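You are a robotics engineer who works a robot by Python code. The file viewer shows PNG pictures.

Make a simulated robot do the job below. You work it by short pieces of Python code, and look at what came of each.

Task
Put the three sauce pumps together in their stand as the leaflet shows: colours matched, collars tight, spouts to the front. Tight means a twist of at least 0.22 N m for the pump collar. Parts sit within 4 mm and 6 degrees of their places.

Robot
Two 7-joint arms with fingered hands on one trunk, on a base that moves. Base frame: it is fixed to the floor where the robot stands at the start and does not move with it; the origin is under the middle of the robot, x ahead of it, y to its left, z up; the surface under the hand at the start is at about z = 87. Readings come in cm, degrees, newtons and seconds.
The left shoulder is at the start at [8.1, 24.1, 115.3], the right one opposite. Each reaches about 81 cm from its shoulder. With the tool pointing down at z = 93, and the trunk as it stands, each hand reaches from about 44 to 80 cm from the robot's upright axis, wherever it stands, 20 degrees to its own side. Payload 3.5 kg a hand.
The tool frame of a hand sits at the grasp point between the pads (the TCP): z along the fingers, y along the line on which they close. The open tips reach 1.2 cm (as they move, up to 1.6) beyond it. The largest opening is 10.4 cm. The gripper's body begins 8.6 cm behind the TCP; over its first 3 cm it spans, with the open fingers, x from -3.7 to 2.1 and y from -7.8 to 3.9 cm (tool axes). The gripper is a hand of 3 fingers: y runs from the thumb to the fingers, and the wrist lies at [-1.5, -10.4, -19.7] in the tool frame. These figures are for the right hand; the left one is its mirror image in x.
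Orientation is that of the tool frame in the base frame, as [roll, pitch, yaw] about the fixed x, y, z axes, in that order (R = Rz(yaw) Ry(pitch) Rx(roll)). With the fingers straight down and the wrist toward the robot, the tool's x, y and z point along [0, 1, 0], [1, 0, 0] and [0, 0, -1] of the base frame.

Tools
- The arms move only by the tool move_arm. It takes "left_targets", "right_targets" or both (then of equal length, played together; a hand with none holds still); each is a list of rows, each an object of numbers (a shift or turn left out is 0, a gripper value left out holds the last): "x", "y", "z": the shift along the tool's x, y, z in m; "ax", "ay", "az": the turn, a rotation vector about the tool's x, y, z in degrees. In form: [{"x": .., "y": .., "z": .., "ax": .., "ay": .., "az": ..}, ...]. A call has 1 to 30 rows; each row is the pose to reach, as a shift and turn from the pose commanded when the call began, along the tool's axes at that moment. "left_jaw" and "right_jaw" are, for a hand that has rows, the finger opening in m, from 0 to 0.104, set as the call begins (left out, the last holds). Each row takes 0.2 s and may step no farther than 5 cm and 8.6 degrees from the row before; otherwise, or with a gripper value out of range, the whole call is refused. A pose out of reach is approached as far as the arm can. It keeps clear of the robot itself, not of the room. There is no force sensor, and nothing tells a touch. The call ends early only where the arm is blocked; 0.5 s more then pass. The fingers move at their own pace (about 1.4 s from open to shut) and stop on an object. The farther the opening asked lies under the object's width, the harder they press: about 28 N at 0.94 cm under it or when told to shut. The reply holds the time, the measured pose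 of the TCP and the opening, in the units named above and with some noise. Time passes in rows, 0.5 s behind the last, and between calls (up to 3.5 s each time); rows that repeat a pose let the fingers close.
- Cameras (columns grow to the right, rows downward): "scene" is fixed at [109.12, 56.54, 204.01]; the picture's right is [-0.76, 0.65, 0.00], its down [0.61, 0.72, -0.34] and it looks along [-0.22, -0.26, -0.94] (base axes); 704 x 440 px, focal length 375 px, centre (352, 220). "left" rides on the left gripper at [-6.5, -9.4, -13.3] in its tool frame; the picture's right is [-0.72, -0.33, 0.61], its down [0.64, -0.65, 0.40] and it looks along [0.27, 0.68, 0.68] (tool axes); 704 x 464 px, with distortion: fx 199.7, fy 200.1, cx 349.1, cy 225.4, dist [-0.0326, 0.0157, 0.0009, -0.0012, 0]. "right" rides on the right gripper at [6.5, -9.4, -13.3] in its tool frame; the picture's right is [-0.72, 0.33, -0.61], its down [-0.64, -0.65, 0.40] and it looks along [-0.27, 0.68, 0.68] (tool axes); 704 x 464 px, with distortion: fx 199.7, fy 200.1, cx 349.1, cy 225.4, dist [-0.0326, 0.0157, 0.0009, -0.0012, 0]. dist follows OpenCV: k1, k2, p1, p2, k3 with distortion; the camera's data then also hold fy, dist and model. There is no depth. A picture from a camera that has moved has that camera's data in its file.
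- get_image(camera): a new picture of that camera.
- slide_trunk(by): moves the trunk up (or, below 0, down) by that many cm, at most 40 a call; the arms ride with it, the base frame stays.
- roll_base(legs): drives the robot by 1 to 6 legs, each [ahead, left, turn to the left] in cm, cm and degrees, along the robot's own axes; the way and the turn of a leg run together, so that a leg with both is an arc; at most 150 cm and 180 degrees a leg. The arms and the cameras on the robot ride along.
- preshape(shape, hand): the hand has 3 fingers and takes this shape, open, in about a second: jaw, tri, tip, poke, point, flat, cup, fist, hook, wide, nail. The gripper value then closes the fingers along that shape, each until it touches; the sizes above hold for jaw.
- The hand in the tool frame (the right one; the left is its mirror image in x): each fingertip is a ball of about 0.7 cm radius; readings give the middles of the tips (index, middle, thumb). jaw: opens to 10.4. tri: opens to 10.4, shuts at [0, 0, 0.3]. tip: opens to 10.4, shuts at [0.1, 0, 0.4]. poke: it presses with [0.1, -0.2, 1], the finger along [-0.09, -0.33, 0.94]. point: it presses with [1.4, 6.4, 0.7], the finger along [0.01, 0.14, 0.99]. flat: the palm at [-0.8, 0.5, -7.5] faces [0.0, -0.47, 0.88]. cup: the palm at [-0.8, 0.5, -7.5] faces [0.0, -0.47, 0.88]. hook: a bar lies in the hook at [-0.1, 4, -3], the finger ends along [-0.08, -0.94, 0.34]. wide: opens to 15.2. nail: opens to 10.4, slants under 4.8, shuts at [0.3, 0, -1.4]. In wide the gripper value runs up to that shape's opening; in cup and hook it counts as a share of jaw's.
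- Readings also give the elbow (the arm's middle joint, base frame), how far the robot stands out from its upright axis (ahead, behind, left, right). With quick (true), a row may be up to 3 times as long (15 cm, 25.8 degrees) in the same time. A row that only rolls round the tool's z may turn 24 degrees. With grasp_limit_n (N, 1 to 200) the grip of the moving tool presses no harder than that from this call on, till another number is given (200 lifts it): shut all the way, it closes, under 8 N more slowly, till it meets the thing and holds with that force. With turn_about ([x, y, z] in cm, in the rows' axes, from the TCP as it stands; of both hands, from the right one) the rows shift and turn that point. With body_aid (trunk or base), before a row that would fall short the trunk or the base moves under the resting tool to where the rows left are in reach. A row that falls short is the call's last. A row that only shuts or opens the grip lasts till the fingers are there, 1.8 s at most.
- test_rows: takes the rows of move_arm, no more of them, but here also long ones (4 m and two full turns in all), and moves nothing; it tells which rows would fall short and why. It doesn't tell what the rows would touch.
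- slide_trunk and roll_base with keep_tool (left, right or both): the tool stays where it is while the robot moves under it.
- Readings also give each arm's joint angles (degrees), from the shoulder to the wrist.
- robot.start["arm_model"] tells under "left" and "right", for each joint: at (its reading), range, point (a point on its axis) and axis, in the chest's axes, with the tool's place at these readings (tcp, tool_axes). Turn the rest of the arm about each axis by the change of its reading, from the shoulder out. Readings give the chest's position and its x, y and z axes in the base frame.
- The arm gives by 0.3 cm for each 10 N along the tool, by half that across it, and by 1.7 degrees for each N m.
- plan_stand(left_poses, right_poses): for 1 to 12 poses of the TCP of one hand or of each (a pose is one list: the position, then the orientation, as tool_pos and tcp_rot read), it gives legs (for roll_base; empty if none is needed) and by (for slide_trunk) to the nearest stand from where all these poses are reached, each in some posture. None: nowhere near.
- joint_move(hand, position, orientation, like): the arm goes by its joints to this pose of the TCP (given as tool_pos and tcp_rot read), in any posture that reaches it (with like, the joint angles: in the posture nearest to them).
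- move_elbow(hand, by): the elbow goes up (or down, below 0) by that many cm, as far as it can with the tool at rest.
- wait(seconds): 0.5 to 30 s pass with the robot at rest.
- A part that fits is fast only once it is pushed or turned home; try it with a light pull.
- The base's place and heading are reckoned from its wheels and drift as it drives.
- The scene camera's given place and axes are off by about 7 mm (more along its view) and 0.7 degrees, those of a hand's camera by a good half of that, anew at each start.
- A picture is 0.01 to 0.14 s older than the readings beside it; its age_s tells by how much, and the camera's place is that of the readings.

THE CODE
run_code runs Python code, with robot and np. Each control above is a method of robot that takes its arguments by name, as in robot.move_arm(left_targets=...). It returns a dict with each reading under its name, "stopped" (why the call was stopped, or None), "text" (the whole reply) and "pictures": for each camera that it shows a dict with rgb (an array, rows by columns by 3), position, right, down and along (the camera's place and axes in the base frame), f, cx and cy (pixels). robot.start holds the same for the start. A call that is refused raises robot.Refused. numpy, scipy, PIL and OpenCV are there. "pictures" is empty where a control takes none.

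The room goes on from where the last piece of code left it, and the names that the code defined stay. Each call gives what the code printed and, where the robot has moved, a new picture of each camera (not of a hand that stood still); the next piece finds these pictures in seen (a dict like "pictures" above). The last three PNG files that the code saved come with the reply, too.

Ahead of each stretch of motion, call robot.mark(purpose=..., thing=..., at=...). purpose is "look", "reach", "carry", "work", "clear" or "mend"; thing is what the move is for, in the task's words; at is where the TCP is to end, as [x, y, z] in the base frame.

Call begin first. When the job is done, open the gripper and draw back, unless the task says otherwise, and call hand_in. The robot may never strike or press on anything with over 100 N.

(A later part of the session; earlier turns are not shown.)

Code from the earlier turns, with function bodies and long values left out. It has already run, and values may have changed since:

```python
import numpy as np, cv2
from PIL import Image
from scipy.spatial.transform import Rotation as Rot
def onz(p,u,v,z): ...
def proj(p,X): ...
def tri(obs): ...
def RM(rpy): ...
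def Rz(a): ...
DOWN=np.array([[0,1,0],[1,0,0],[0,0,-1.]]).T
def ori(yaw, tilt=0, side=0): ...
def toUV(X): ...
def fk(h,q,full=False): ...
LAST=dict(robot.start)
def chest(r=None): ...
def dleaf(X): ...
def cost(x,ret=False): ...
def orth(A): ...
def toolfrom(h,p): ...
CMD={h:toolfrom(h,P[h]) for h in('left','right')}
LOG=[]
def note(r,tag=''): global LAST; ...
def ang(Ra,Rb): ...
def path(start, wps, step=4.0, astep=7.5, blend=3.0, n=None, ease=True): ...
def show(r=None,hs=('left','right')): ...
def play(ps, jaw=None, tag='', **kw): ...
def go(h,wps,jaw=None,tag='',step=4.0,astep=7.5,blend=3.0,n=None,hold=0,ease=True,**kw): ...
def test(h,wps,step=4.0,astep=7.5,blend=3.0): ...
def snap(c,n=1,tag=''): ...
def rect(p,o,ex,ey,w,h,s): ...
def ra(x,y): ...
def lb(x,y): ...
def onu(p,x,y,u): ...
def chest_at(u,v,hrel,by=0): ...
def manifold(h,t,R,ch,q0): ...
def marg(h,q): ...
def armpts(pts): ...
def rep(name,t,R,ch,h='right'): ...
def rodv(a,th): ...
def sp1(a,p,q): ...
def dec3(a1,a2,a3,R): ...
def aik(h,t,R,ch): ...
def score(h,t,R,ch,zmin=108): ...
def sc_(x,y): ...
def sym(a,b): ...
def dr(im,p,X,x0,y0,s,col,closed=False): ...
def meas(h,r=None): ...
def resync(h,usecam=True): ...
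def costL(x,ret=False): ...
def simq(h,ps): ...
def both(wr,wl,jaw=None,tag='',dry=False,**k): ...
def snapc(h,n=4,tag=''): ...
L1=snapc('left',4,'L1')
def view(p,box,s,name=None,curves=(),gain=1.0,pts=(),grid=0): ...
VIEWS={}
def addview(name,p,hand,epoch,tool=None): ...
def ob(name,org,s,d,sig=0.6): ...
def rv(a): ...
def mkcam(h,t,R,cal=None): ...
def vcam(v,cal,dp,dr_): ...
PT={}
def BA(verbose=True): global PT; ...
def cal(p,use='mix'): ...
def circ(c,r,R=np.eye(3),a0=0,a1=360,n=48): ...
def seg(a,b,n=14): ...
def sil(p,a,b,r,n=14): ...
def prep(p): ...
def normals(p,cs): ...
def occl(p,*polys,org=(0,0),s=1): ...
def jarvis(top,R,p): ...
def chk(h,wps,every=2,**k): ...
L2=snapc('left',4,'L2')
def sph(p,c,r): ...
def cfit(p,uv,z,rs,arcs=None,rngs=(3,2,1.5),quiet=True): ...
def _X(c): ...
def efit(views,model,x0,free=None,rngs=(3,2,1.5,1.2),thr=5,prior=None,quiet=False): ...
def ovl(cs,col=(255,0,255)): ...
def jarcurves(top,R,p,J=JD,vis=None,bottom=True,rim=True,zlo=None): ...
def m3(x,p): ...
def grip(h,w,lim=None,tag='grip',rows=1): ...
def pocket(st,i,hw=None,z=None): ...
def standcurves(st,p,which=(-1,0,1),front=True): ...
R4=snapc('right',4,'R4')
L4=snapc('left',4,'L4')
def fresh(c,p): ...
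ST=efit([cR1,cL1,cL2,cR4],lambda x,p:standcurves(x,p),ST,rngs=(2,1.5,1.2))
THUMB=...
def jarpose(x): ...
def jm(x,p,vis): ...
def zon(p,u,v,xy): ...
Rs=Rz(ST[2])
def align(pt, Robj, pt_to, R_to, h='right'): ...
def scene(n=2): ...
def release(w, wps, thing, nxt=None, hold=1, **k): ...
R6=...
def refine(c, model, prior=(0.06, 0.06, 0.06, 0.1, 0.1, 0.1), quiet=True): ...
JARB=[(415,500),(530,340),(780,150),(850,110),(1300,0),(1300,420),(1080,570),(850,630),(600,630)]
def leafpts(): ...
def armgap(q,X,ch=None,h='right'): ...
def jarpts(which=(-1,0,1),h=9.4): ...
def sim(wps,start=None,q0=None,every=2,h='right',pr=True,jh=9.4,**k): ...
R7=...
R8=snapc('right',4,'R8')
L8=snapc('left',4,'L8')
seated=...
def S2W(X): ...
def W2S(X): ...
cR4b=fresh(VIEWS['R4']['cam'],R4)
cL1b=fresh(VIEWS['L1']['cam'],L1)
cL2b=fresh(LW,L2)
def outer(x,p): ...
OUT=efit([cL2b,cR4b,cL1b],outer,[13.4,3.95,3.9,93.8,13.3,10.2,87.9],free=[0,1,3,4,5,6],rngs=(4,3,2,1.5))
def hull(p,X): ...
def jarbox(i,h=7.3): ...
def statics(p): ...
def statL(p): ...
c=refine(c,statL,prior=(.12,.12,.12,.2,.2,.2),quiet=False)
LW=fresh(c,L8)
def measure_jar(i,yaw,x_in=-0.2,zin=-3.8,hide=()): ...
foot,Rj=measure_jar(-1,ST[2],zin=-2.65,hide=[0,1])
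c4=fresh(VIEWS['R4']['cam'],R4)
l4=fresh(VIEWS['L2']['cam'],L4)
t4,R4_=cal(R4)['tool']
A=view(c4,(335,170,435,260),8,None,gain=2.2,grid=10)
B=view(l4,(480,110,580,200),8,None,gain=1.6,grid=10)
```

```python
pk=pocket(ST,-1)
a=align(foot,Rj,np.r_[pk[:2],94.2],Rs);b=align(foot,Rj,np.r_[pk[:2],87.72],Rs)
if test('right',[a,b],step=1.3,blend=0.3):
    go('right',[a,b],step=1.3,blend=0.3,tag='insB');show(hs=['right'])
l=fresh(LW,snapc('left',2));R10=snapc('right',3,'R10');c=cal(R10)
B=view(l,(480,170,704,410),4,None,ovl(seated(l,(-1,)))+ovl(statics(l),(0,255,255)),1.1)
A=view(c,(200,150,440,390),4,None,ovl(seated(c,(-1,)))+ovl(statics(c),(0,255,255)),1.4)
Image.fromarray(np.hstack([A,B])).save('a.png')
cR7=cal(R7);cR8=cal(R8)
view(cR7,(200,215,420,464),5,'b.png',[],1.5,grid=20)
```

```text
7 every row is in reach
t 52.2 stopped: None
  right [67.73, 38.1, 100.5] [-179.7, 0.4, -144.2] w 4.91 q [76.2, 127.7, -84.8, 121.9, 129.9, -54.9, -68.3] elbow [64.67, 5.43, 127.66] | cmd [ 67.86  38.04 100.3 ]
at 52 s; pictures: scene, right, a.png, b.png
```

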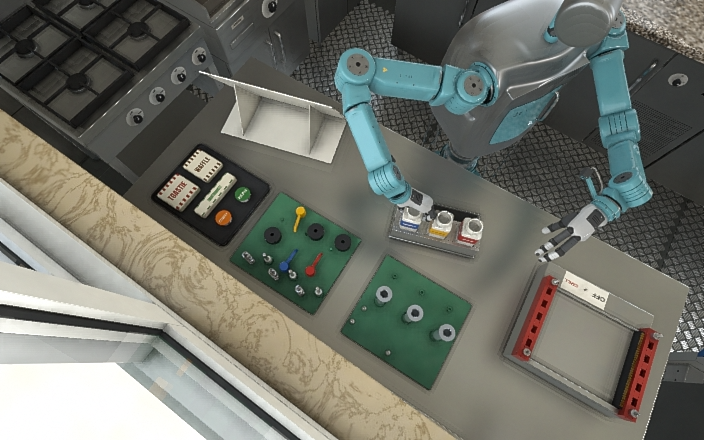

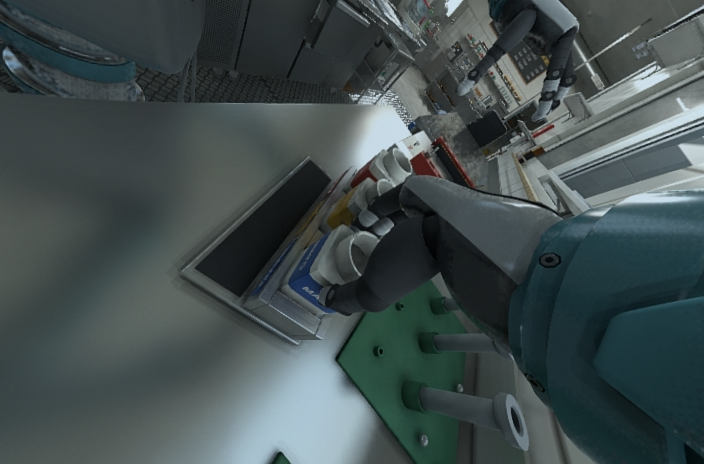

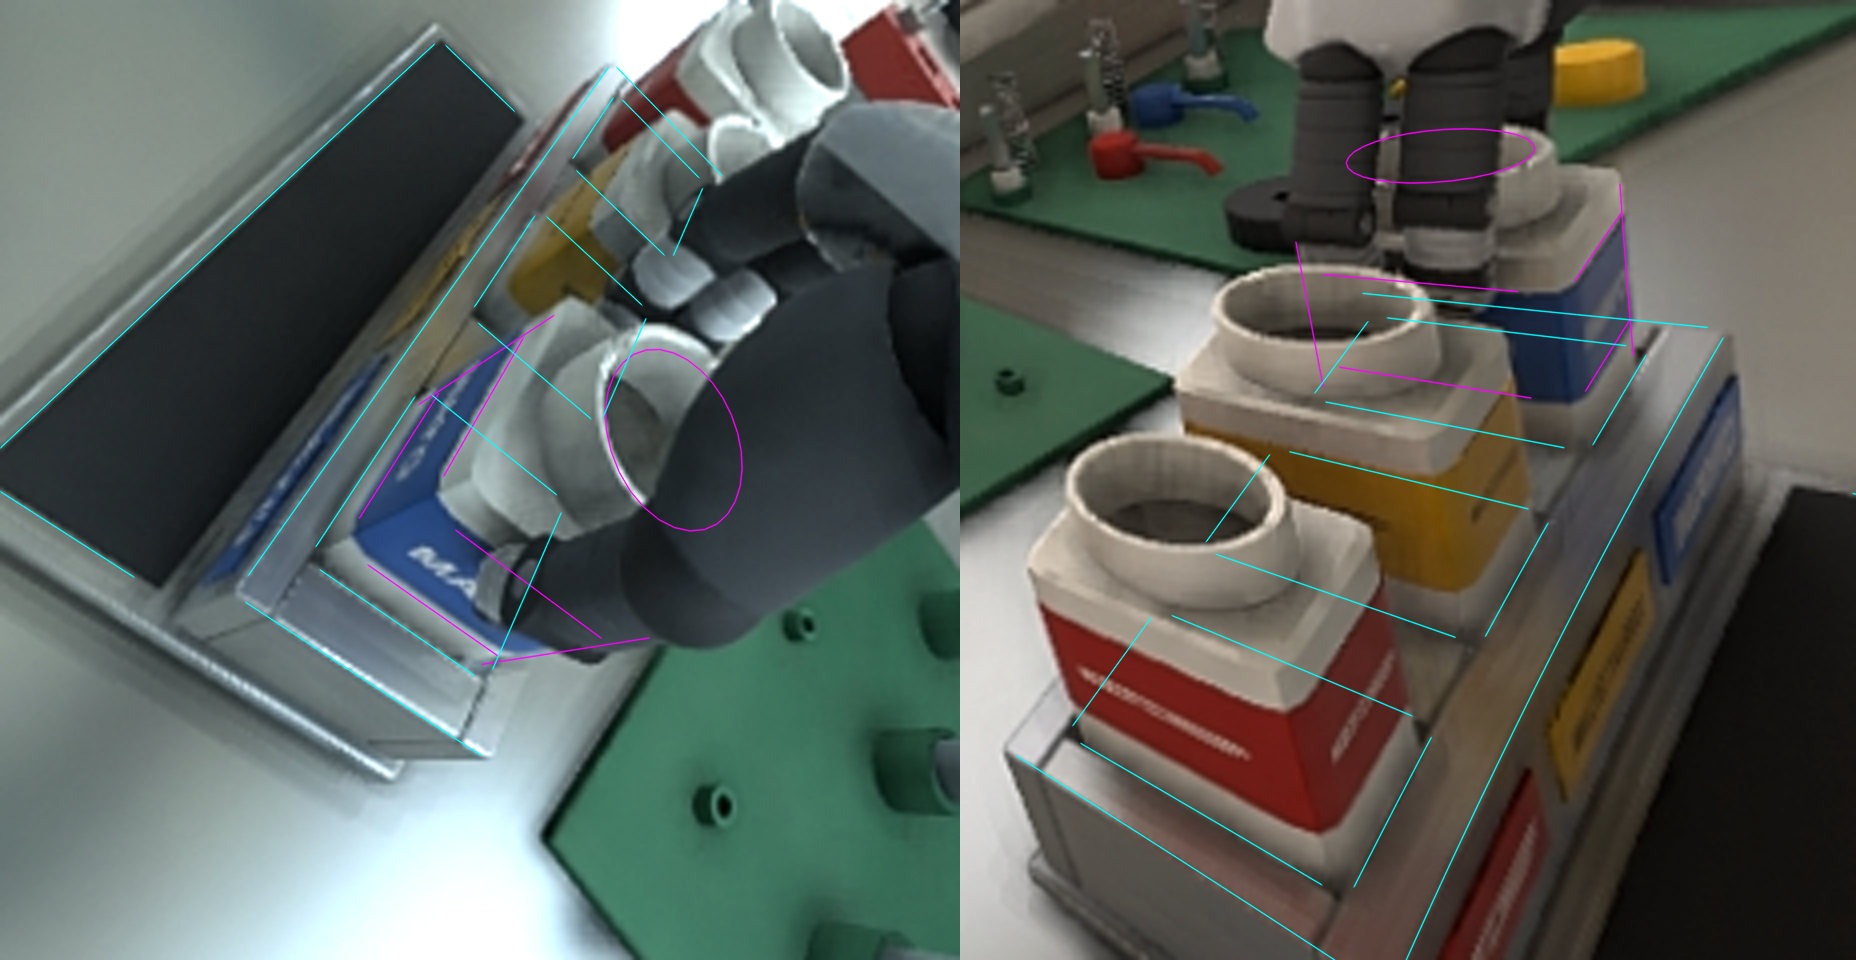

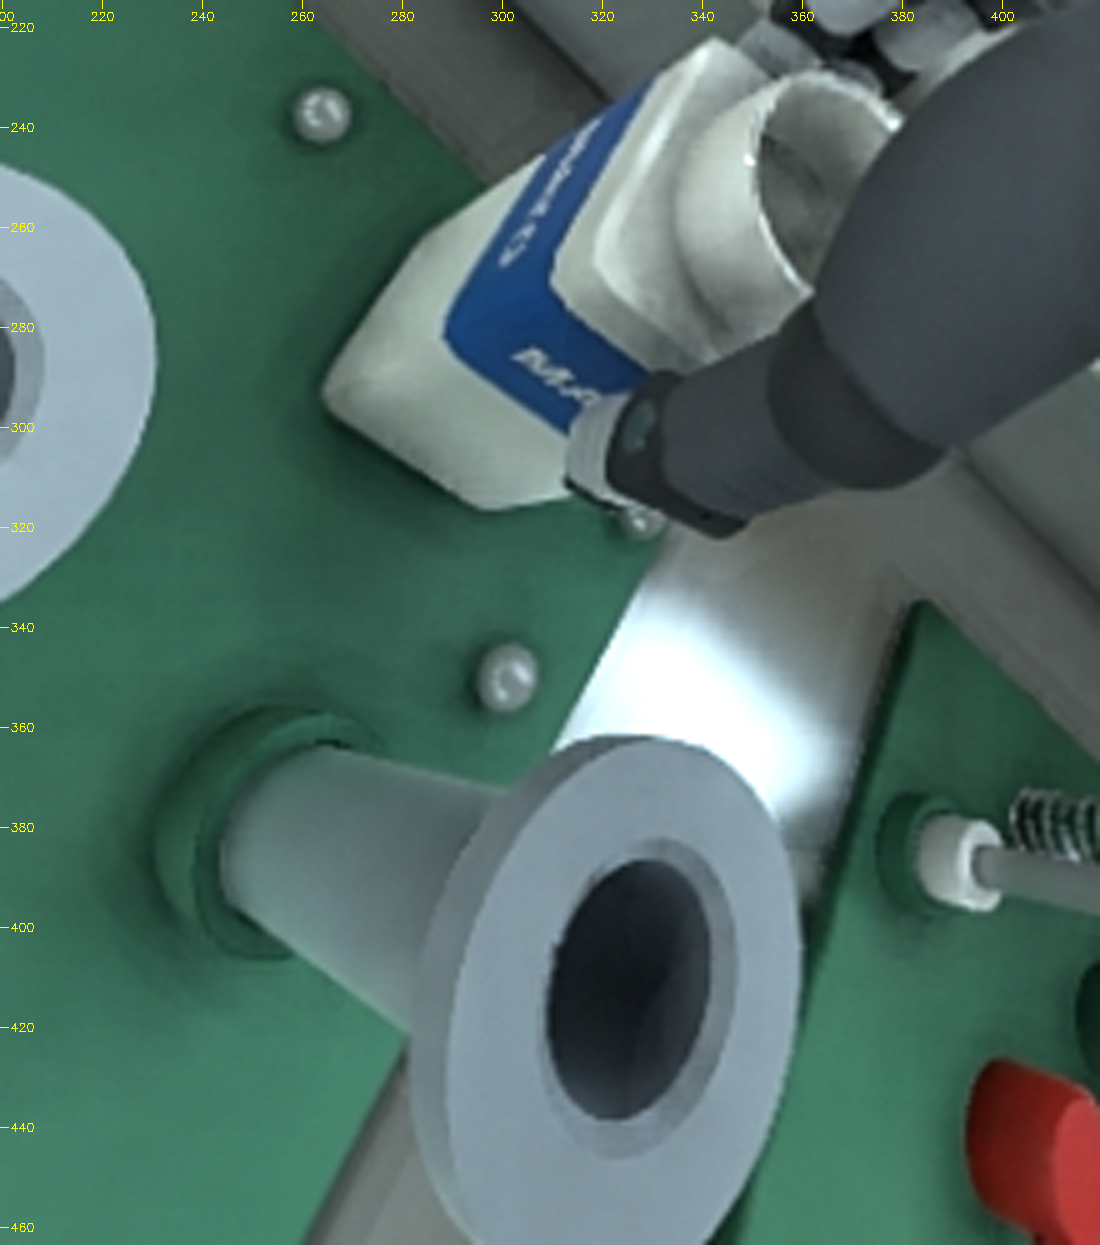

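```python
A=view(cal(R10),(390,330,550,464),6,None,gain=1.7);B=view(fresh(VIEWS['L1']['cam'],L1),(460,30,620,164),6,None,gain=1.3)
Image.fromarray(np.hstack([A,B])).save('a.png')
CY=dict(rf=2.1,tf=0.75,rb=1.3,L=14.7,ri=1.0)
def nearside(p,c,r,R=np.eye(3),half=80,n=16):
    d=R.T@(p['position']-c);a=np.degrees(np.arctan2(d[1],d[0]));return circ(c,r,R,a-half,a+half,n)
def cylcurves(top,R,p,C=CY,zlo=-10.5,face=True,end=False):
    ax=R[:,2];d=p['position']-top;dz=d@ax;dr_=np.linalg.norm(d-dz*ax);zs=-(C['tf']+2.0*max(dz,0)/max(dr_,3)+0.3)
    cs=[]
    if face: cs+=[circ(top,C['rf'],R,n=36),(circ(top-ax*0.15,C['ri'],R,n=24),-1)]
    if dr_>4: cs+=[nearside(p,top-ax*C['tf'],C['rf'],R,60)]
    if zs>zlo+1: cs+=sil(p,top+ax*zs,top+ax*zlo,C['rb'],24)
    return cs
addview('R7',R7,'right',1);addview('R8',R8,'right',1);addview('R6',R6,'right',1);addview('R10',R10,'right',1)
for nm,p,kk in(('R7',cR7,('cyl1','cyl2')),('R8',cR8,('cyl1','cyl2','cyl3')),('R6',cal(R6),('cyl3',))):
    for k in kk:
        u,c,r_=cfit(p,proj(p,PT[k])[0],102.25,[2.1],rngs=(4,3,2,1.5));print(nm,k,u,c,r_);VIEWS[nm]['obs'][k]=(u[0],u[1],0.4)
def ballfit(p,c0,r0=0.7):
    x=efit([p],lambda x,p:[sph(p,[x[0],x[1],c0[2]],x[2])],[c0[0],c0[1],r0],rngs=(3,2,1.5),quiet=True);return proj(p,[x[0],x[1],c0[2]])[0],x
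for nm,p,kk in(('R7',cR7,('ball1','ball3')),('R8',cR8,('ball1','ball2','ball3')),('R6',cal(R6),('ball1','ball2')),('R10',cal(R10),('ball1',))):
    for k in kk:
        u,x=ballfit(p,PT[k]);print(nm,k,u,x);VIEWS[nm]['obs'][k]=(u[0],u[1],0.4)
ob('R7',(200,215),5,dict(mAfl=(918,598)));ob('R10',(200,150),4,dict(mBnr=(545,838),ring1=(722,806),ring2=(807,622),sLF=(610,65),sRF=(238,597),sRB=(492,757)))
ob('R6',(200,190),4,dict(mBnr=(122,768),mBfr=(846,618),ring1=(348,499),ring2=(368,193)))
BA(False);print({k:PT[k] for k in PT if k[:3] in('cyl','bal')})
vs=[fresh(VIEWS[k]['cam'],VIEWS[k]['p']) for k in('R7','R8','R10','L1')]
def cm(x,p):
    C=dict(CY,tf=x[0],rb=x[1]);kk=['cyl1'] if p is not vs[3] else ['cyl2'];return [c for k in kk for c in cylcurves(PT[k],np.eye(3),p,C,face=False)]
x=efit(vs,cm,[0.75,1.3],rngs=(3,2,1.5))
view(vs[2],(390,330,550,464),6,'b.png',ovl(cm(x,vs[2])),1.7)
```

```text
R7 cyl1 [328.47 411.84] [ 90.81  50.66 102.25] [2.14]
R7 cyl2 [173.85 291.96] [ 87.78  59.71 102.25] [2.14]
R8 cyl1 [277.58 388.27] [ 90.81  50.73 102.25] [2.14]
R8 cyl2 [172.09 308.62] [ 87.77  59.76 102.25] [2.14]
R8 cyl3 [ 20.13 203.1 ] [ 84.71  68.8  102.25] [2.14]
R6 cyl3 [398.76 150.94] [ 84.84  69.19 102.25] [2.14]
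R7 ball1 [301.08 349.92] [95.97 49.32  0.64]
R7 ball3 [264.25 237.69] [98.76 63.32  0.62]
R8 ball1 [279.44 347.54] [96.02 49.36  0.61]
R8 ball2 [305.2  320.14] [101.16  49.93   0.51]
R8 ball3 [249.72 252.88] [98.76 63.47  0.5 ]
R6 ball1 [375.42 333.3 ] [96.13 49.45  0.52]
R6 ball2 [398.82 337.37] [101.3   50.11   0.53]
R10 ball1 [424.15 439.59] [96.   49.48  0.48]
S rms 0.35 dp [ 0. -0.  0. -0. -0. -0.] []
R0 rms 0.46 dp [ 0.    0.01  0.01  0.02 -0.   -0.  ] [('sRB', [0.0, -1.4])]
L0 rms 0.44 dp [-0.   -0.01  0.01 -0.03 -0.03 -0.01] []
R1 rms 0.31 dp [ 0.03 -0.01  0.    0.05 -0.03 -0.05] []
L1 rms 0.38 dp [-0.02  0.   -0.01 -0.01  0.01  0.01] []
R2 rms 0.2 dp [ 0.03 -0.04  0.08 -0.03 -0.    0.04] []
L2 rms 0.44 dp [ 0.   -0.    0.01  0.02  0.03 -0.  ] []
R4 rms 0.39 dp [ 0.03  0.01 -0.03 -0.02 -0.03  0.07] []
R7 rms 0.22 dp [-0.02  0.06  0.02 -0.02 -0.02 -0.02] []
R8 rms 0.15 dp [-0.02 -0.   -0.02 -0.02 -0.   -0.03] []
R6 rms 0.28 dp [-0.02 -0.02 -0.07 -0.02  0.04 -0.02] []
R10 rms 0.4 dp [-0.01  0.    0.    0.    0.03  0.01] []
left [ 0.12 -0.32 -0.69  0.11  0.04  0.01] +- [0.12 0.13 0.14 0.12 0.1  0.11]
right [ 0.09 -0.59 -0.2   0.18 -0.32  0.17] +- [0.06 0.06 0.11 0.09 0.08 0.1 ]
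scene [-0.11 -0.16 -0.09  0.05  0.33  0.22] +- [0.42 0.41 0.32 0.2  0.22 0.19]
drift {0: array([-0.34,  0.33,  0.61])}
{'ball1': array([95.91, 49.35, 88.83]), 'ball2': array([101.06,  49.97,  88.84]), 'ball3': array([98.66, 63.41, 88.83]), 'cyl1': array([ 90.72,  50.74, 102.3 ]), 'cyl2': array([ 87.68,  59.79, 102.27]), 'cyl3': array([ 84.64,  68.77, 102.3 ])}
fit [1.02, 1.3] n 229 mad 0.21 sd [0.03, 0.01]
at 52 s; pictures: a.png, b.png
```

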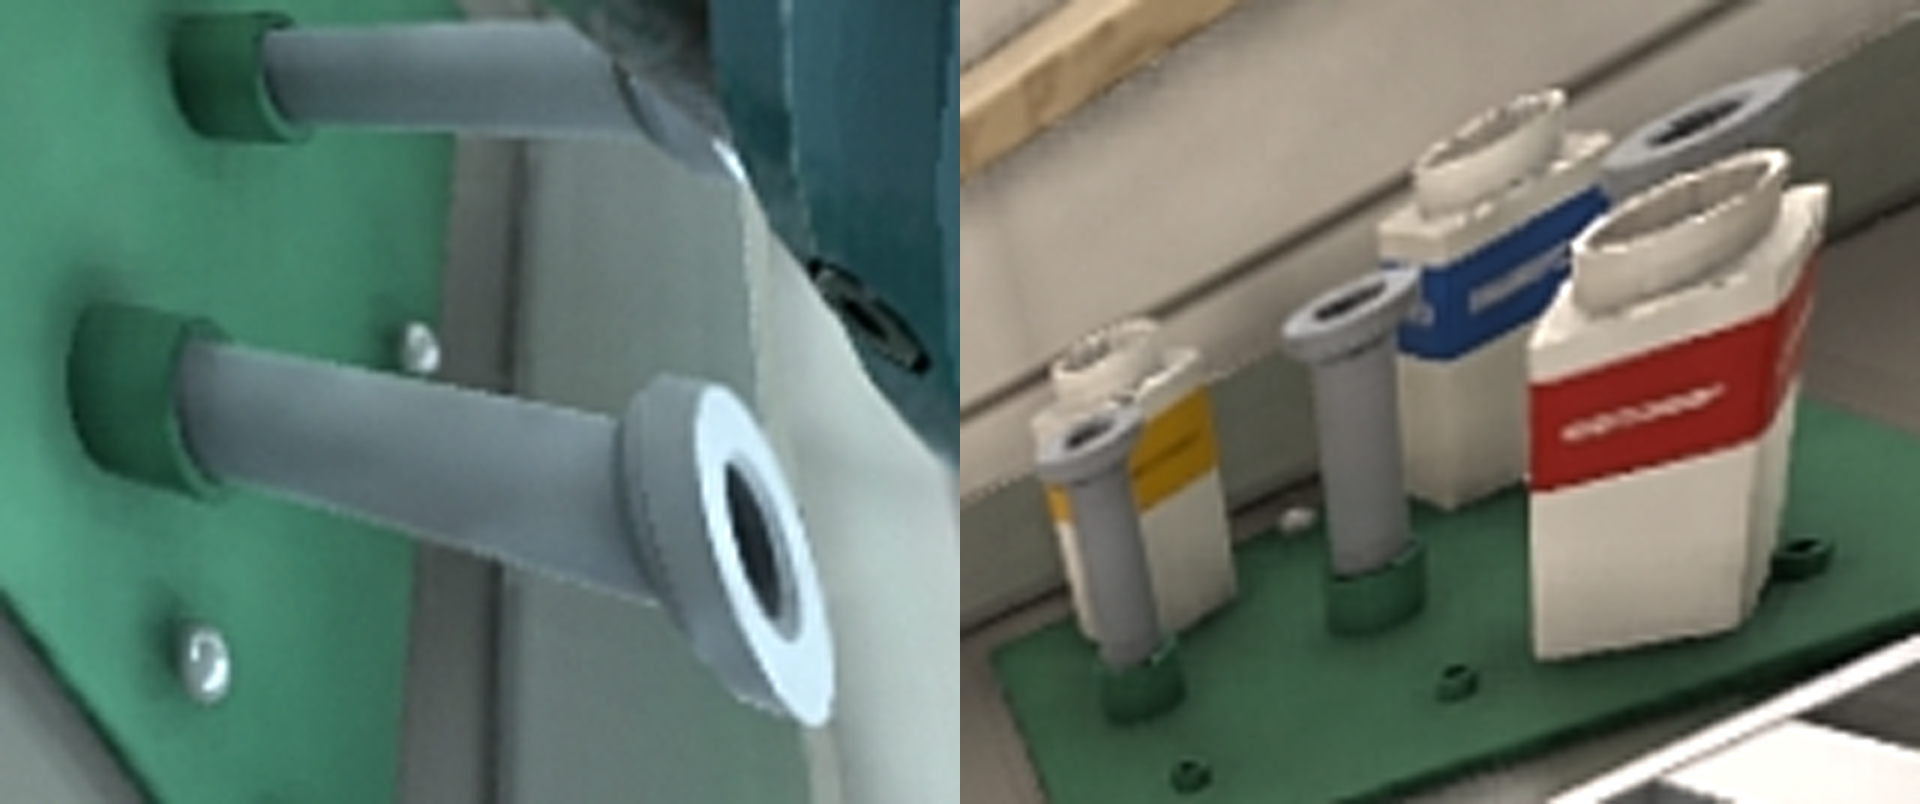

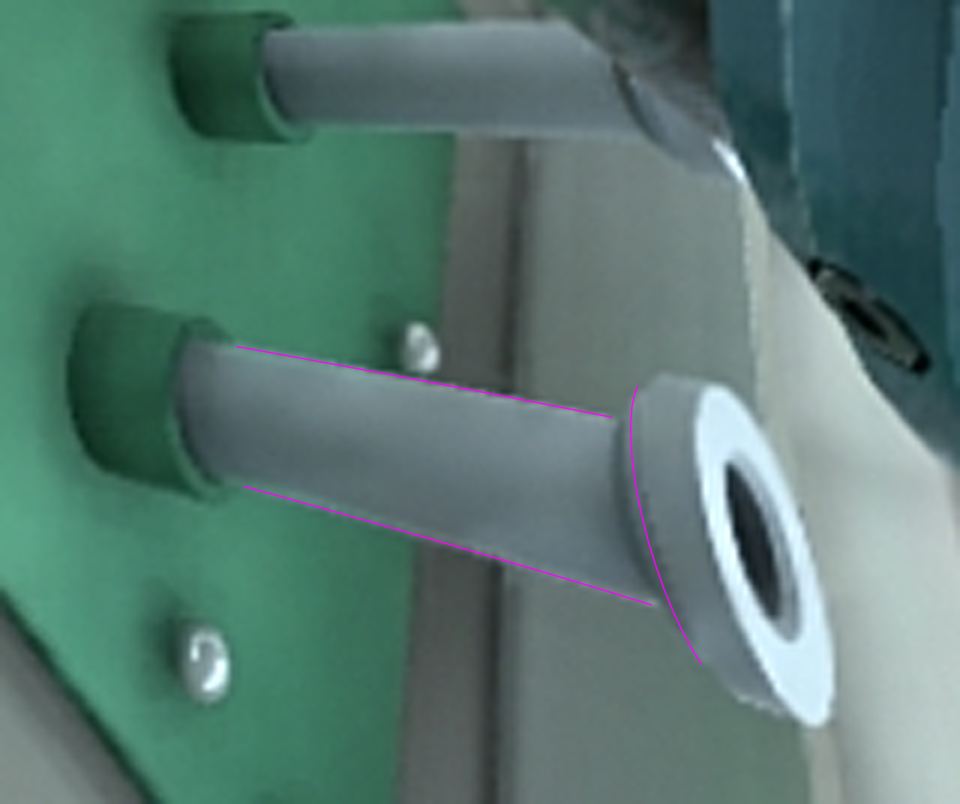

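```python
p=vs[2];c=PT['cyl1']
A=view(p,(480,380,545,460),12,None,[],2.0)
B=view(p,(480,380,545,460),12,None,[(circ(c,2.13),(255,0,255)),(nearside(p,c-[0,0,.5],2.13,half=100),(255,255,0)),(nearside(p,c-[0,0,1.3],1.8,half=100),(0,255,255))],2.0)
Image.fromarray(np.hstack([A,B])).save('a.png')
p=vs[0];A=view(p,(0,70,70,180),8,None,[],2.0);c=PT['cyl3']
B=view(p,(0,70,70,180),8,None,[(circ(c,2.13),(255,0,255)),(nearside(p,c-[0,0,.5],2.13,half=100),(255,255,0)),(nearside(p,c-[0,0,1.3],1.8,half=100),(0,255,255))],2.0)
C=view(vs[2],(410,425,445,460),20,None,[],1.8)
Image.fromarray(np.hstack([A,B,np.vstack([C,np.zeros((180,700,3),np.uint8)])])).save('b.png')
for nm,k in(('cyl1',0),('cyl2',0),('cyl3',0)): print(nm,[int(score('right',PT[nm],ori(y),chest())[0]) for y in range(20,141,15)],[int(score('right',PT[nm]+[0,0,16],ori(y),chest())[0]) for y in range(20,141,15)])
for i in(-1,0,1): print(i,[int(score('right',pocket(ST,i)+[0,0,10],ori(y),chest())[0]) for y in range(20,141,15)],[int(score('right',pocket(ST,i)+[0,0,25],ori(y),chest())[0]) for y in range(20,141,15)])
d=[(np.array(r['right_tool_pos'])-c['right'][0],Rot.from_matrix(RM(r['right_tcp_rot'])@c['right'][1].T).as_rotvec(degrees=True),tg) for tg,r,c in LOG[2:] if tg!='trunk+7']
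print(np.mean([a[0] for a in d],0),np.std([a[0] for a in d],0),np.mean([a[1] for a in d],0),np.std([a[1] for a in d],0))
```

```text
cyl1 [39, 38, 41, 41, 37, 33, 23, -99, -99] [36, 37, 39, 38, 34, 24, -99, -99, -99]
cyl2 [41, 41, 43, 42, 39, 32, 20, -99, -99] [34, 37, 40, 38, 32, 21, -99, -99, -99]
cyl3 [41, 42, 41, 38, 32, 23, -99, -99, -99] [31, 34, 33, 30, 22, 2, -99, -99, -99]
-1 [-99, -99, -99, -99, 5, 11, 14, 18, 21] [3, 4, 7, 11, 16, 19, 18, 20, 21]
0 [-99, -99, -99, -99, -99, 4, 10, 16, 22] [4, 3, 4, 7, 10, 15, 21, 26, 26]
1 [0, -99, -99, -99, -99, 3, 9, 15, 22] [12, 9, 8, 8, 11, 15, 20, 26, 32]
[-0.   -0.04  0.09] [0.08 0.12 0.09] [-0.03  0.06 -0.22] [0.12 0.16 0.15]
at 52 s; pictures: a.png, b.png
```

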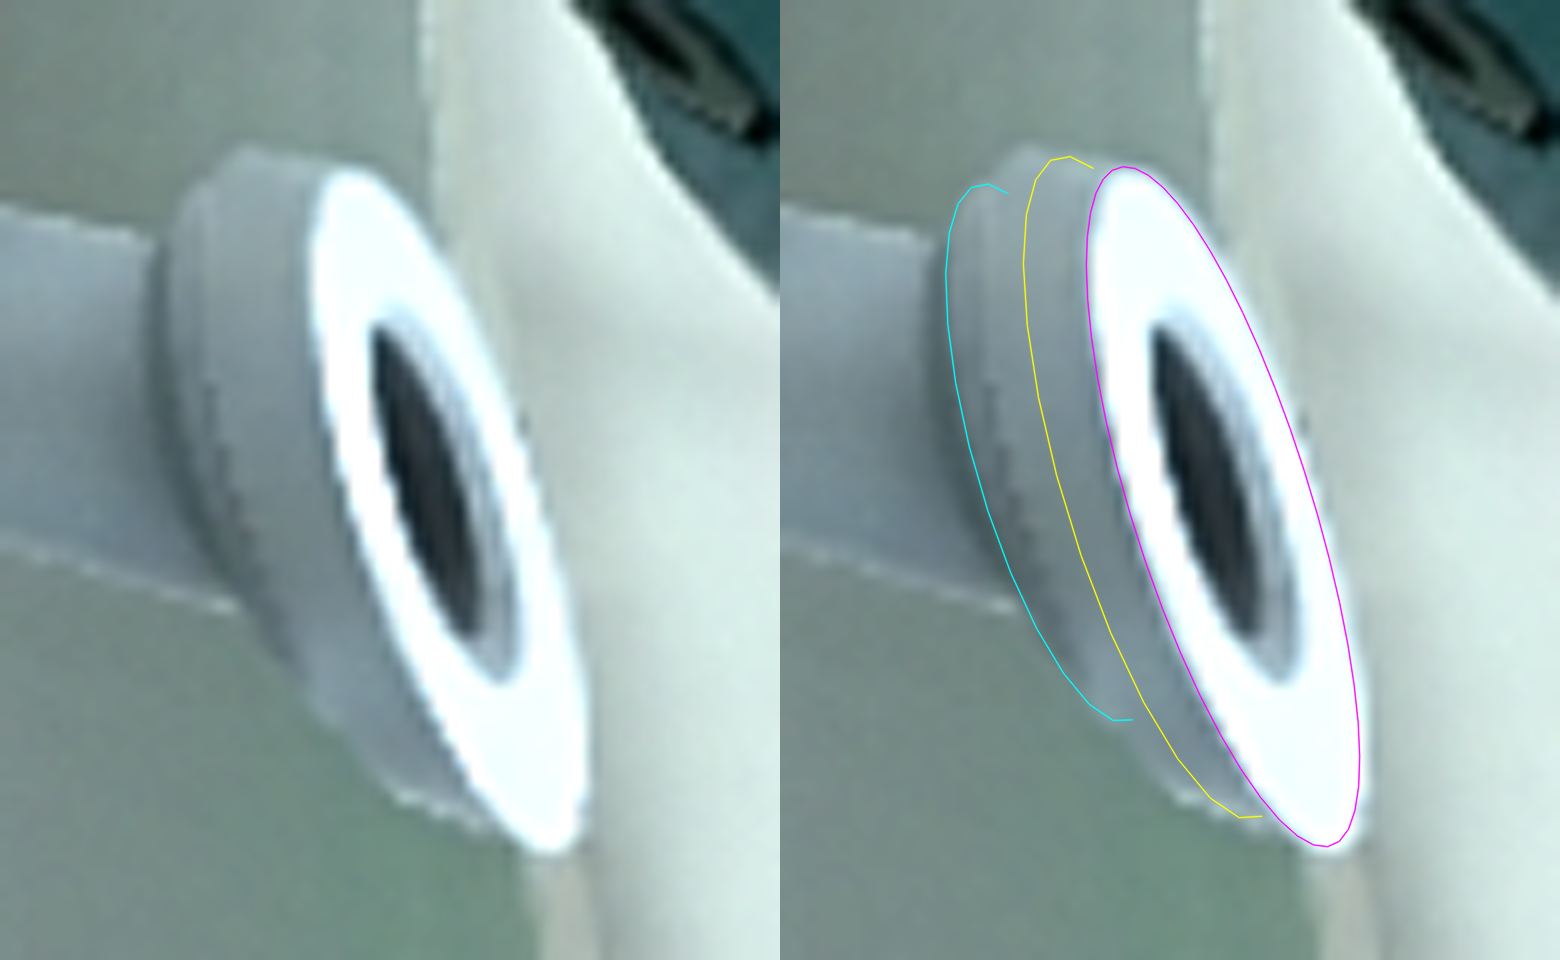

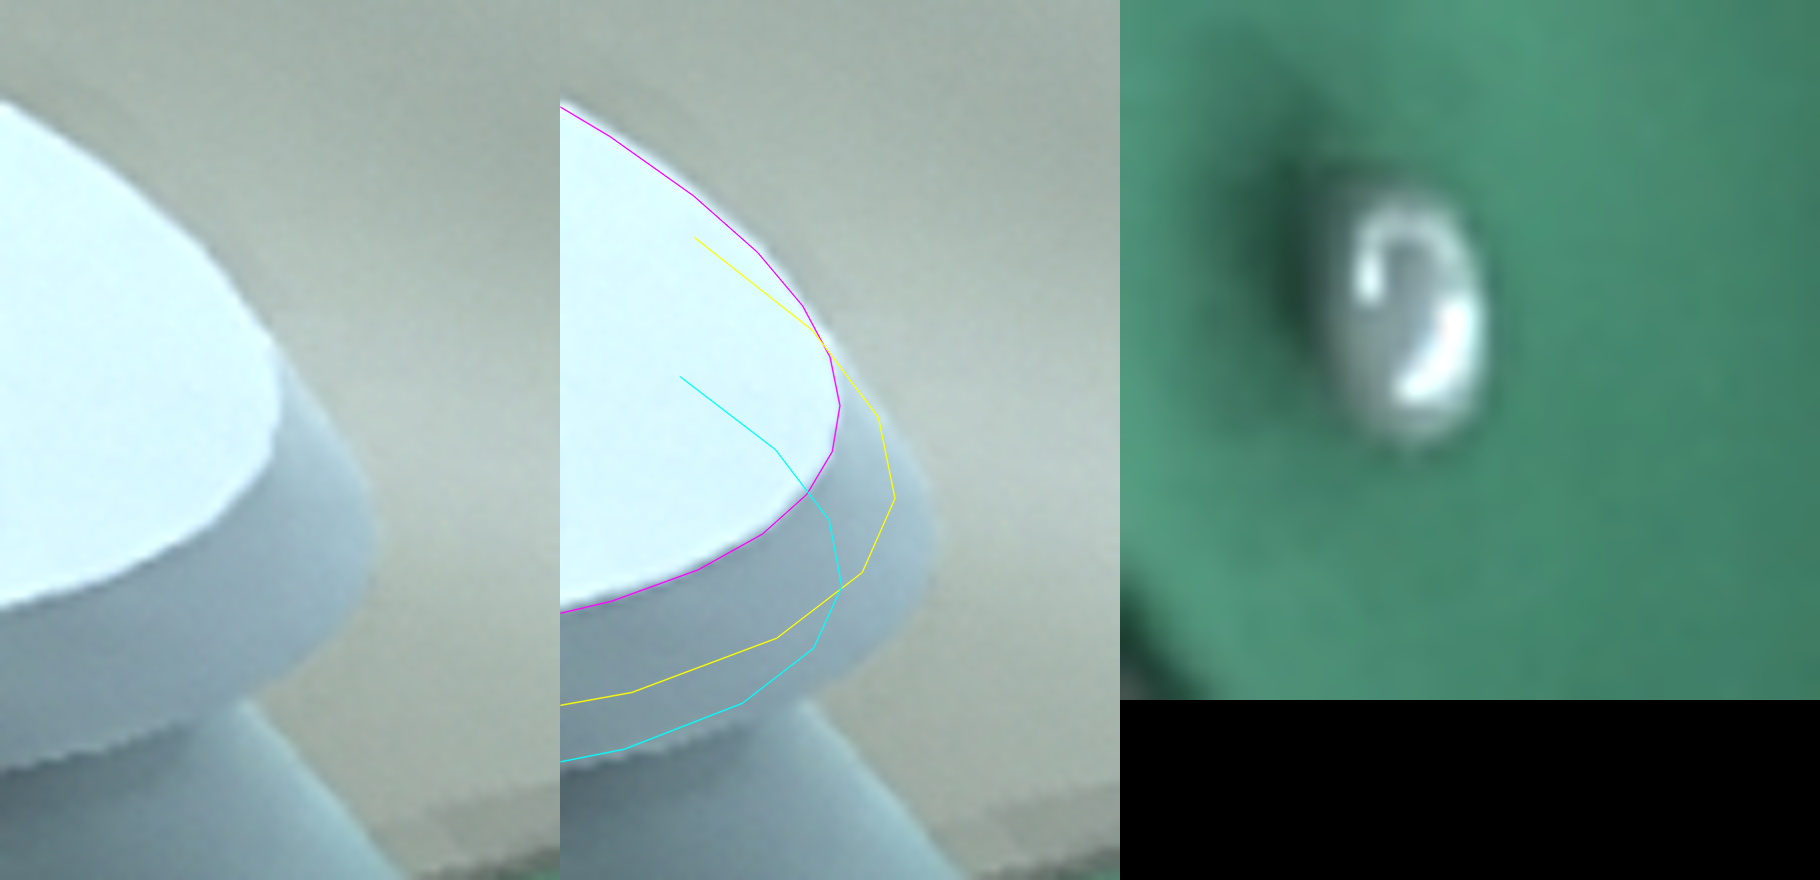

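```python
CY.update(rf=2.13,tf=0.8,L=14.1)
t,R=CMD['right'];CMD['right']=(t+[0,-0.03,0.09],Rz(-0.2)@R)
Rg=ori(85);g=np.r_[PT['cyl1'][:2],102.15]+Rg@[0.15,0,0];t,R=CMD['right']
w=[(t+[0,0,6.5],R),(g+[0,0,4.5],Rg),(g,Rg)]
sim(w,blend=2.0,pr=False)
def cylmeas(c,top0,R0_=np.eye(3),l=None,free=range(5),zlo=-10.5,prior=None):
    def m(x,p): return cylcurves(x[:3],rv([x[3],x[4],0])@R0_,p,zlo=zlo)
    x=efit([c]+([l] if l else []),m,np.r_[top0,0,0],free=free,rngs=(4,3,2,1.5),prior=prior);return x,m
if test('right',w,blend=2.0):
    release(6.4,w,'blue jar','pump cylinder',blend=2.0,tag='toC1',hold=1);show(hs=['right'])
    R11=snapc('right',3,'R11');c=cal(R11);L11=snapc('left',3,'L11');l=fresh(LW,L11);t,R=c['tool']
    A=view(c,(240,190,420,370),5,None,ovl(cylcurves(PT['cyl1'],np.eye(3),c))+[(sph(c,t+R@np.array(a),.7),(255,255,0)) for a in LAST['right_fingertips']],1.4)
    B=view(l,(480,170,660,350),5,None,ovl(seated(l,(-1,0,1))),1.1)
    Image.fromarray(np.hstack([A,B])).save('a.png')
```

```text
rows 11 max err 0.01 min leaf 9.7 min jars 15.7 min margin 17.0 q end [ 59.  96. -58.  68. 118. -56. -40.]
11 every row is in reach
t 56.1 stopped: None
  right [90.39, 50.92, 102.19] [179.9, 0.0, 175.2] w 6.4 q [60.3, 95.8, -58.9, 68.3, 118.1, -56.3, -40.3] elbow [71.69, 19.9, 123.28] | cmd [ 90.57  50.75 102.15]
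at 56 s; pictures: scene, right, a.png
```

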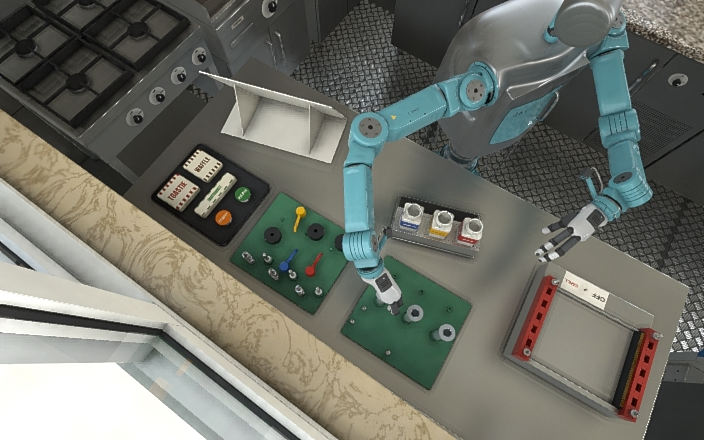

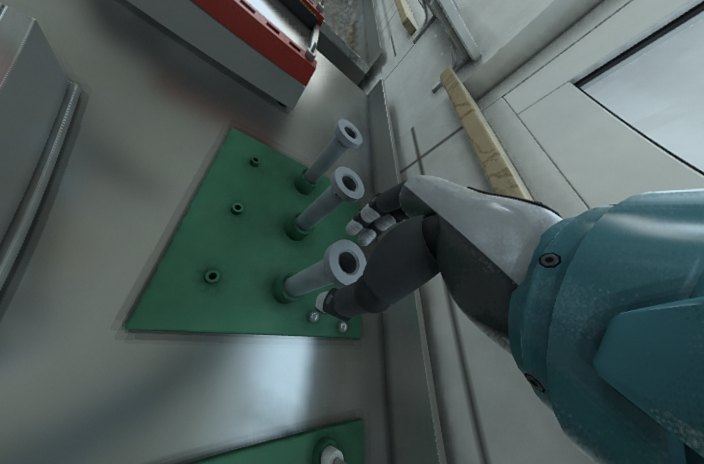

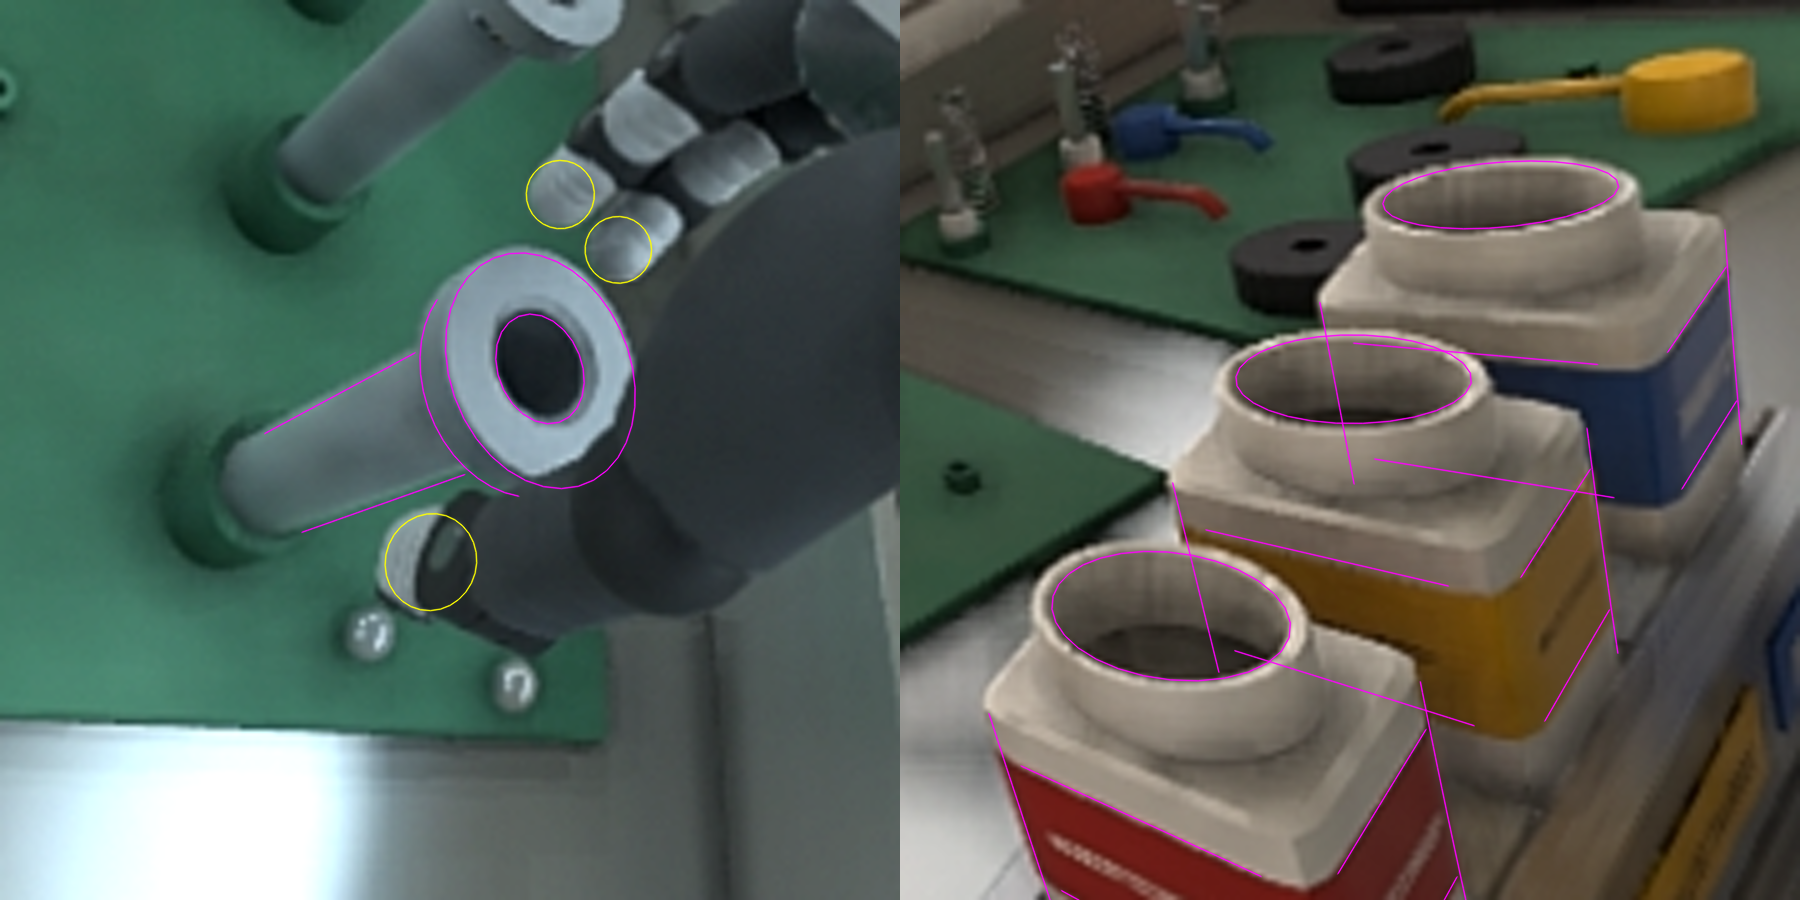

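```python
def thumbocc(c,w=None):
    # the thumb and hand body as the right camera sees them, for any opening
    t,R=c['tool'];tip=np.array(LAST['right_fingertips'][2]);u=proj(c,t+R@tip)[0]
    m=c.get('occ',np.zeros((464,704),np.uint8))
    cv2.circle(m,(int(u[0]+1),int(u[1])),13,1,-1)
    poly=np.array([u+[0,-13],u+[10,-16],[352,283],[360,270],[364,255],[378,234],[420,210],[704,180],[704,464],[500,464],[440,300],[385,312],u+[22,20],u+[0,13]])
    cv2.fillPoly(m,[poly.round().astype(np.int32)],1);c['occ']=m;return c
thumbocc(c);x,m=cylmeas(c,PT['cyl1'],free=[0,1]);print('in tool',R.T@(x[:3]-t))
grip('right',0,10);show(hs=['right']);print(LAST['right_fingertips'])
c=thumbocc(cal(snapc('right',3)));t,R=c['tool'];x,m=cylmeas(c,PT['cyl1'],free=[0,1,3,4]);print('in tool',R.T@(x[:3]-t))
view(c,(240,190,420,370),5,'a.png',ovl(m(x,c))+[(sph(c,t+R@np.array(a),.7),(255,255,0)) for a in LAST['right_fingertips']],1.4)
```

```text
fit [90.64, 50.82, 102.3, 0.0, 0.0] n 100 mad 0.14 sd [0.01, 0.01]
in tool [-0.28 -0.02 -0.1 ]
t 58.1 stopped: None
  right [90.4, 50.91, 102.21] [179.9, 0.1, 175.2] w 3.22 q [60.3, 95.8, -58.9, 68.3, 118.1, -56.2, -40.3] elbow [71.69, 19.9, 123.28] | cmd [ 90.57  50.75 102.15]
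[[0.63, 2.21, 0.38], [-1.06, 2.35, 0.45], [-0.03, -2.84, 0.27]]
fit [90.57, 50.67, 102.3, -0.17, 0.51] n 79 mad 0.1 sd [0.01, 0.02, 0.57, 0.45]
in tool [-0.21 -0.17 -0.08]
at 58 s; pictures: scene, right, a.png
```

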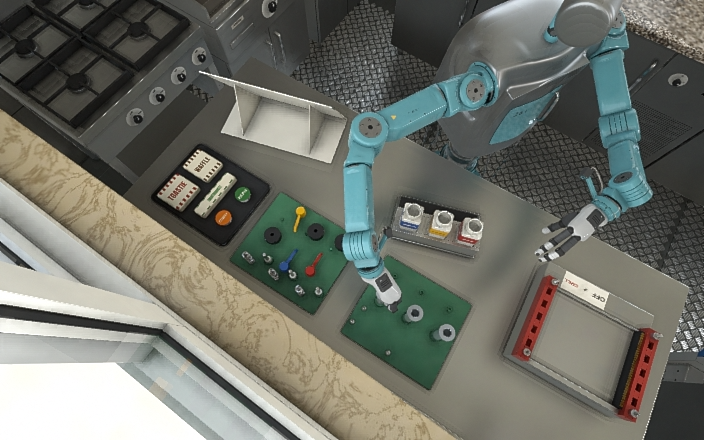

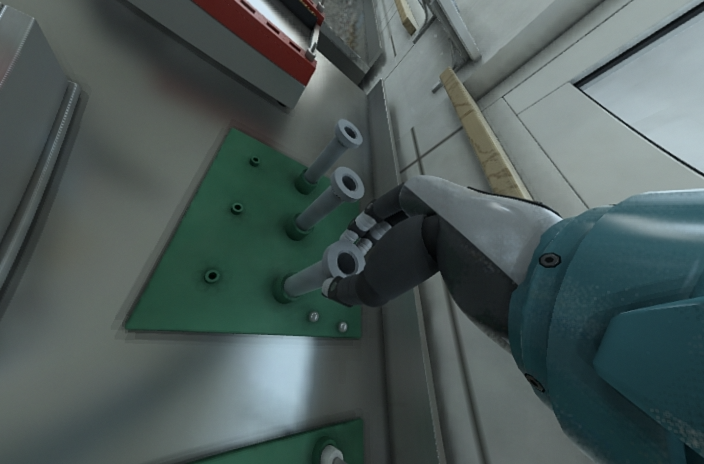

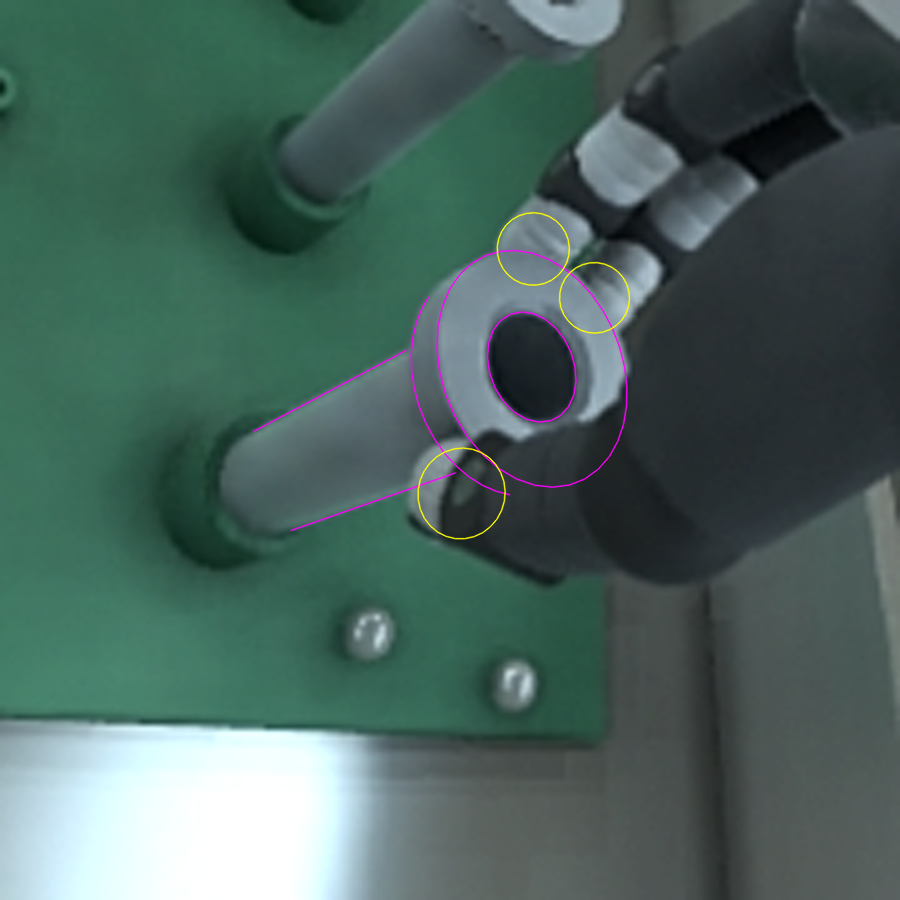

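```python
l11=fresh(LW,L11)
NECK={}
def neckcurves(c,p,half=75): return [(circ(c,1.87,n=30),-1),nearside(p,c,2.15,half=half)][:1]+sil(p,c-[0,0,.3],c-[0,0,1.5],2.15,6)
for i in(-1,0,1):
    q=dict(l11);q.pop('occ',None)
    if i<1: occl(q,hull(q,jarbox(i+1)))
    top=np.r_[pocket(ST,i)[:2],103.03]
    x=efit([q],lambda x,p:jarcurves(x[:3],Rz(x[3]),p,bottom=False,zlo=-9,vis=jarvis(top,Rs,p)),np.r_[top,ST[2]],prior=[.1,.1,.1,1],rngs=(2,1.5));NECK[i]=x[:3];print(i,x[:3]-top)
def cyl_to(i,yaw,extra=()):
    g,Rg=CMD['right'];Rp=ori(yaw);hov=np.r_[NECK[i][:2],118.1]-Rp@[-0.21,-0.17,0]
    return [(g+[0,0,6],Rg),(g+[-1,-0.5,16.3],Rg)]+list(extra)+[(hov+[2,0,0.6],Rp),(hov,Rp)]
w=cyl_to(-1,115)
e,q=sim(w+[(w[-1][0]-[0,0,14.4],w[-1][1])],blend=2.5,every=4)
if test('right',w,blend=2.5):
    robot.mark(purpose='carry',thing='pump cylinder',at=[float(NECK[-1][0]),float(NECK[-1][1]),103.7])
    go('right',w,blend=2.5,tag='carryC1',hold=1);show(hs=['right'])
    R12=snapc('right',3,'R12');c=thumbocc(cal(R12));l=fresh(LW,snapc('left',3,'L12'));t,R=c['tool'];top=t+R@[-0.21,-0.17,-0.08];Rc=R@DOWN.T
    A=view(c,(200,150,420,370),4,None,ovl(cylcurves(top,Rc,c,zlo=-14))+ovl(statics(c)+[circ(NECK[i],1.87) for i in NECK],(0,255,255)),1.4)
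    B=view(l,(500,30,680,250),4,None,ovl(cylcurves(top,Rc,l,zlo=-14))+ovl([circ(NECK[i],1.87) for i in NECK],(0,255,255)),1.2)
    Image.fromarray(np.hstack([A,B])).save('a.png')
```

```text
fit [68.25, 38.38, 103.01, 124.95] n 84 mad 0.28 sd [0.1, 0.09, 0.08, 0.42]
-1 [-0.14  0.15 -0.02]
fit [62.99, 45.75, 103.09, 124.83] n 100 mad 0.21 sd [0.08, 0.06, 0.08, 0.52]
0 [-0.16  0.18  0.06]
fit [57.78, 53.01, 103.2, 125.36] n 127 mad 0.17 sd [0.04, 0.02, 0.06, 0.39]
1 [-0.13  0.12  0.17]
   [ 90.2  50.6 112.1] [ 68.  93. -42.  66. 103. -77. -32.] 0.01 [ 75.  -2. 123.] leaf 14.8 jars 18.6
   [ 81.4  45.3 118.6] [ 72. 107. -42.  86. 117. -83. -32.] 0.02 [ 71.  -8. 127.] leaf 11.8 jars 24.9
   [ 68.4  38.4 117.3] [ 85. 126. -54. 116. 132. -81. -38.] 0.0 [ 63. -14. 127.] leaf 7.3 jars 27.7
   [ 68.   38.4 103.7] [ 89. 130. -83. 125. 121. -61. -49.] 0.0 [ 62. -16. 124.] leaf 5.9 jars 17.0
rows 15 max err 0.02 min leaf 5.9 min jars 17.0 min margin 17.0 q end [ 89. 130. -83. 125. 121. -61. -49.]
12 every row is in reach
t 60.9 stopped: None
  right [67.91, 38.33, 118.34] [-179.9, 0.2, -155.0] w 3.36 q [87.3, 124.5, -52.7, 115.9, 130.9, -83.6, -35.1] elbow [64.92, 5.78, 125.93] | cmd [ 67.98  38.45 118.1 ]
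at 61 s; pictures: scene, right, a.png
```

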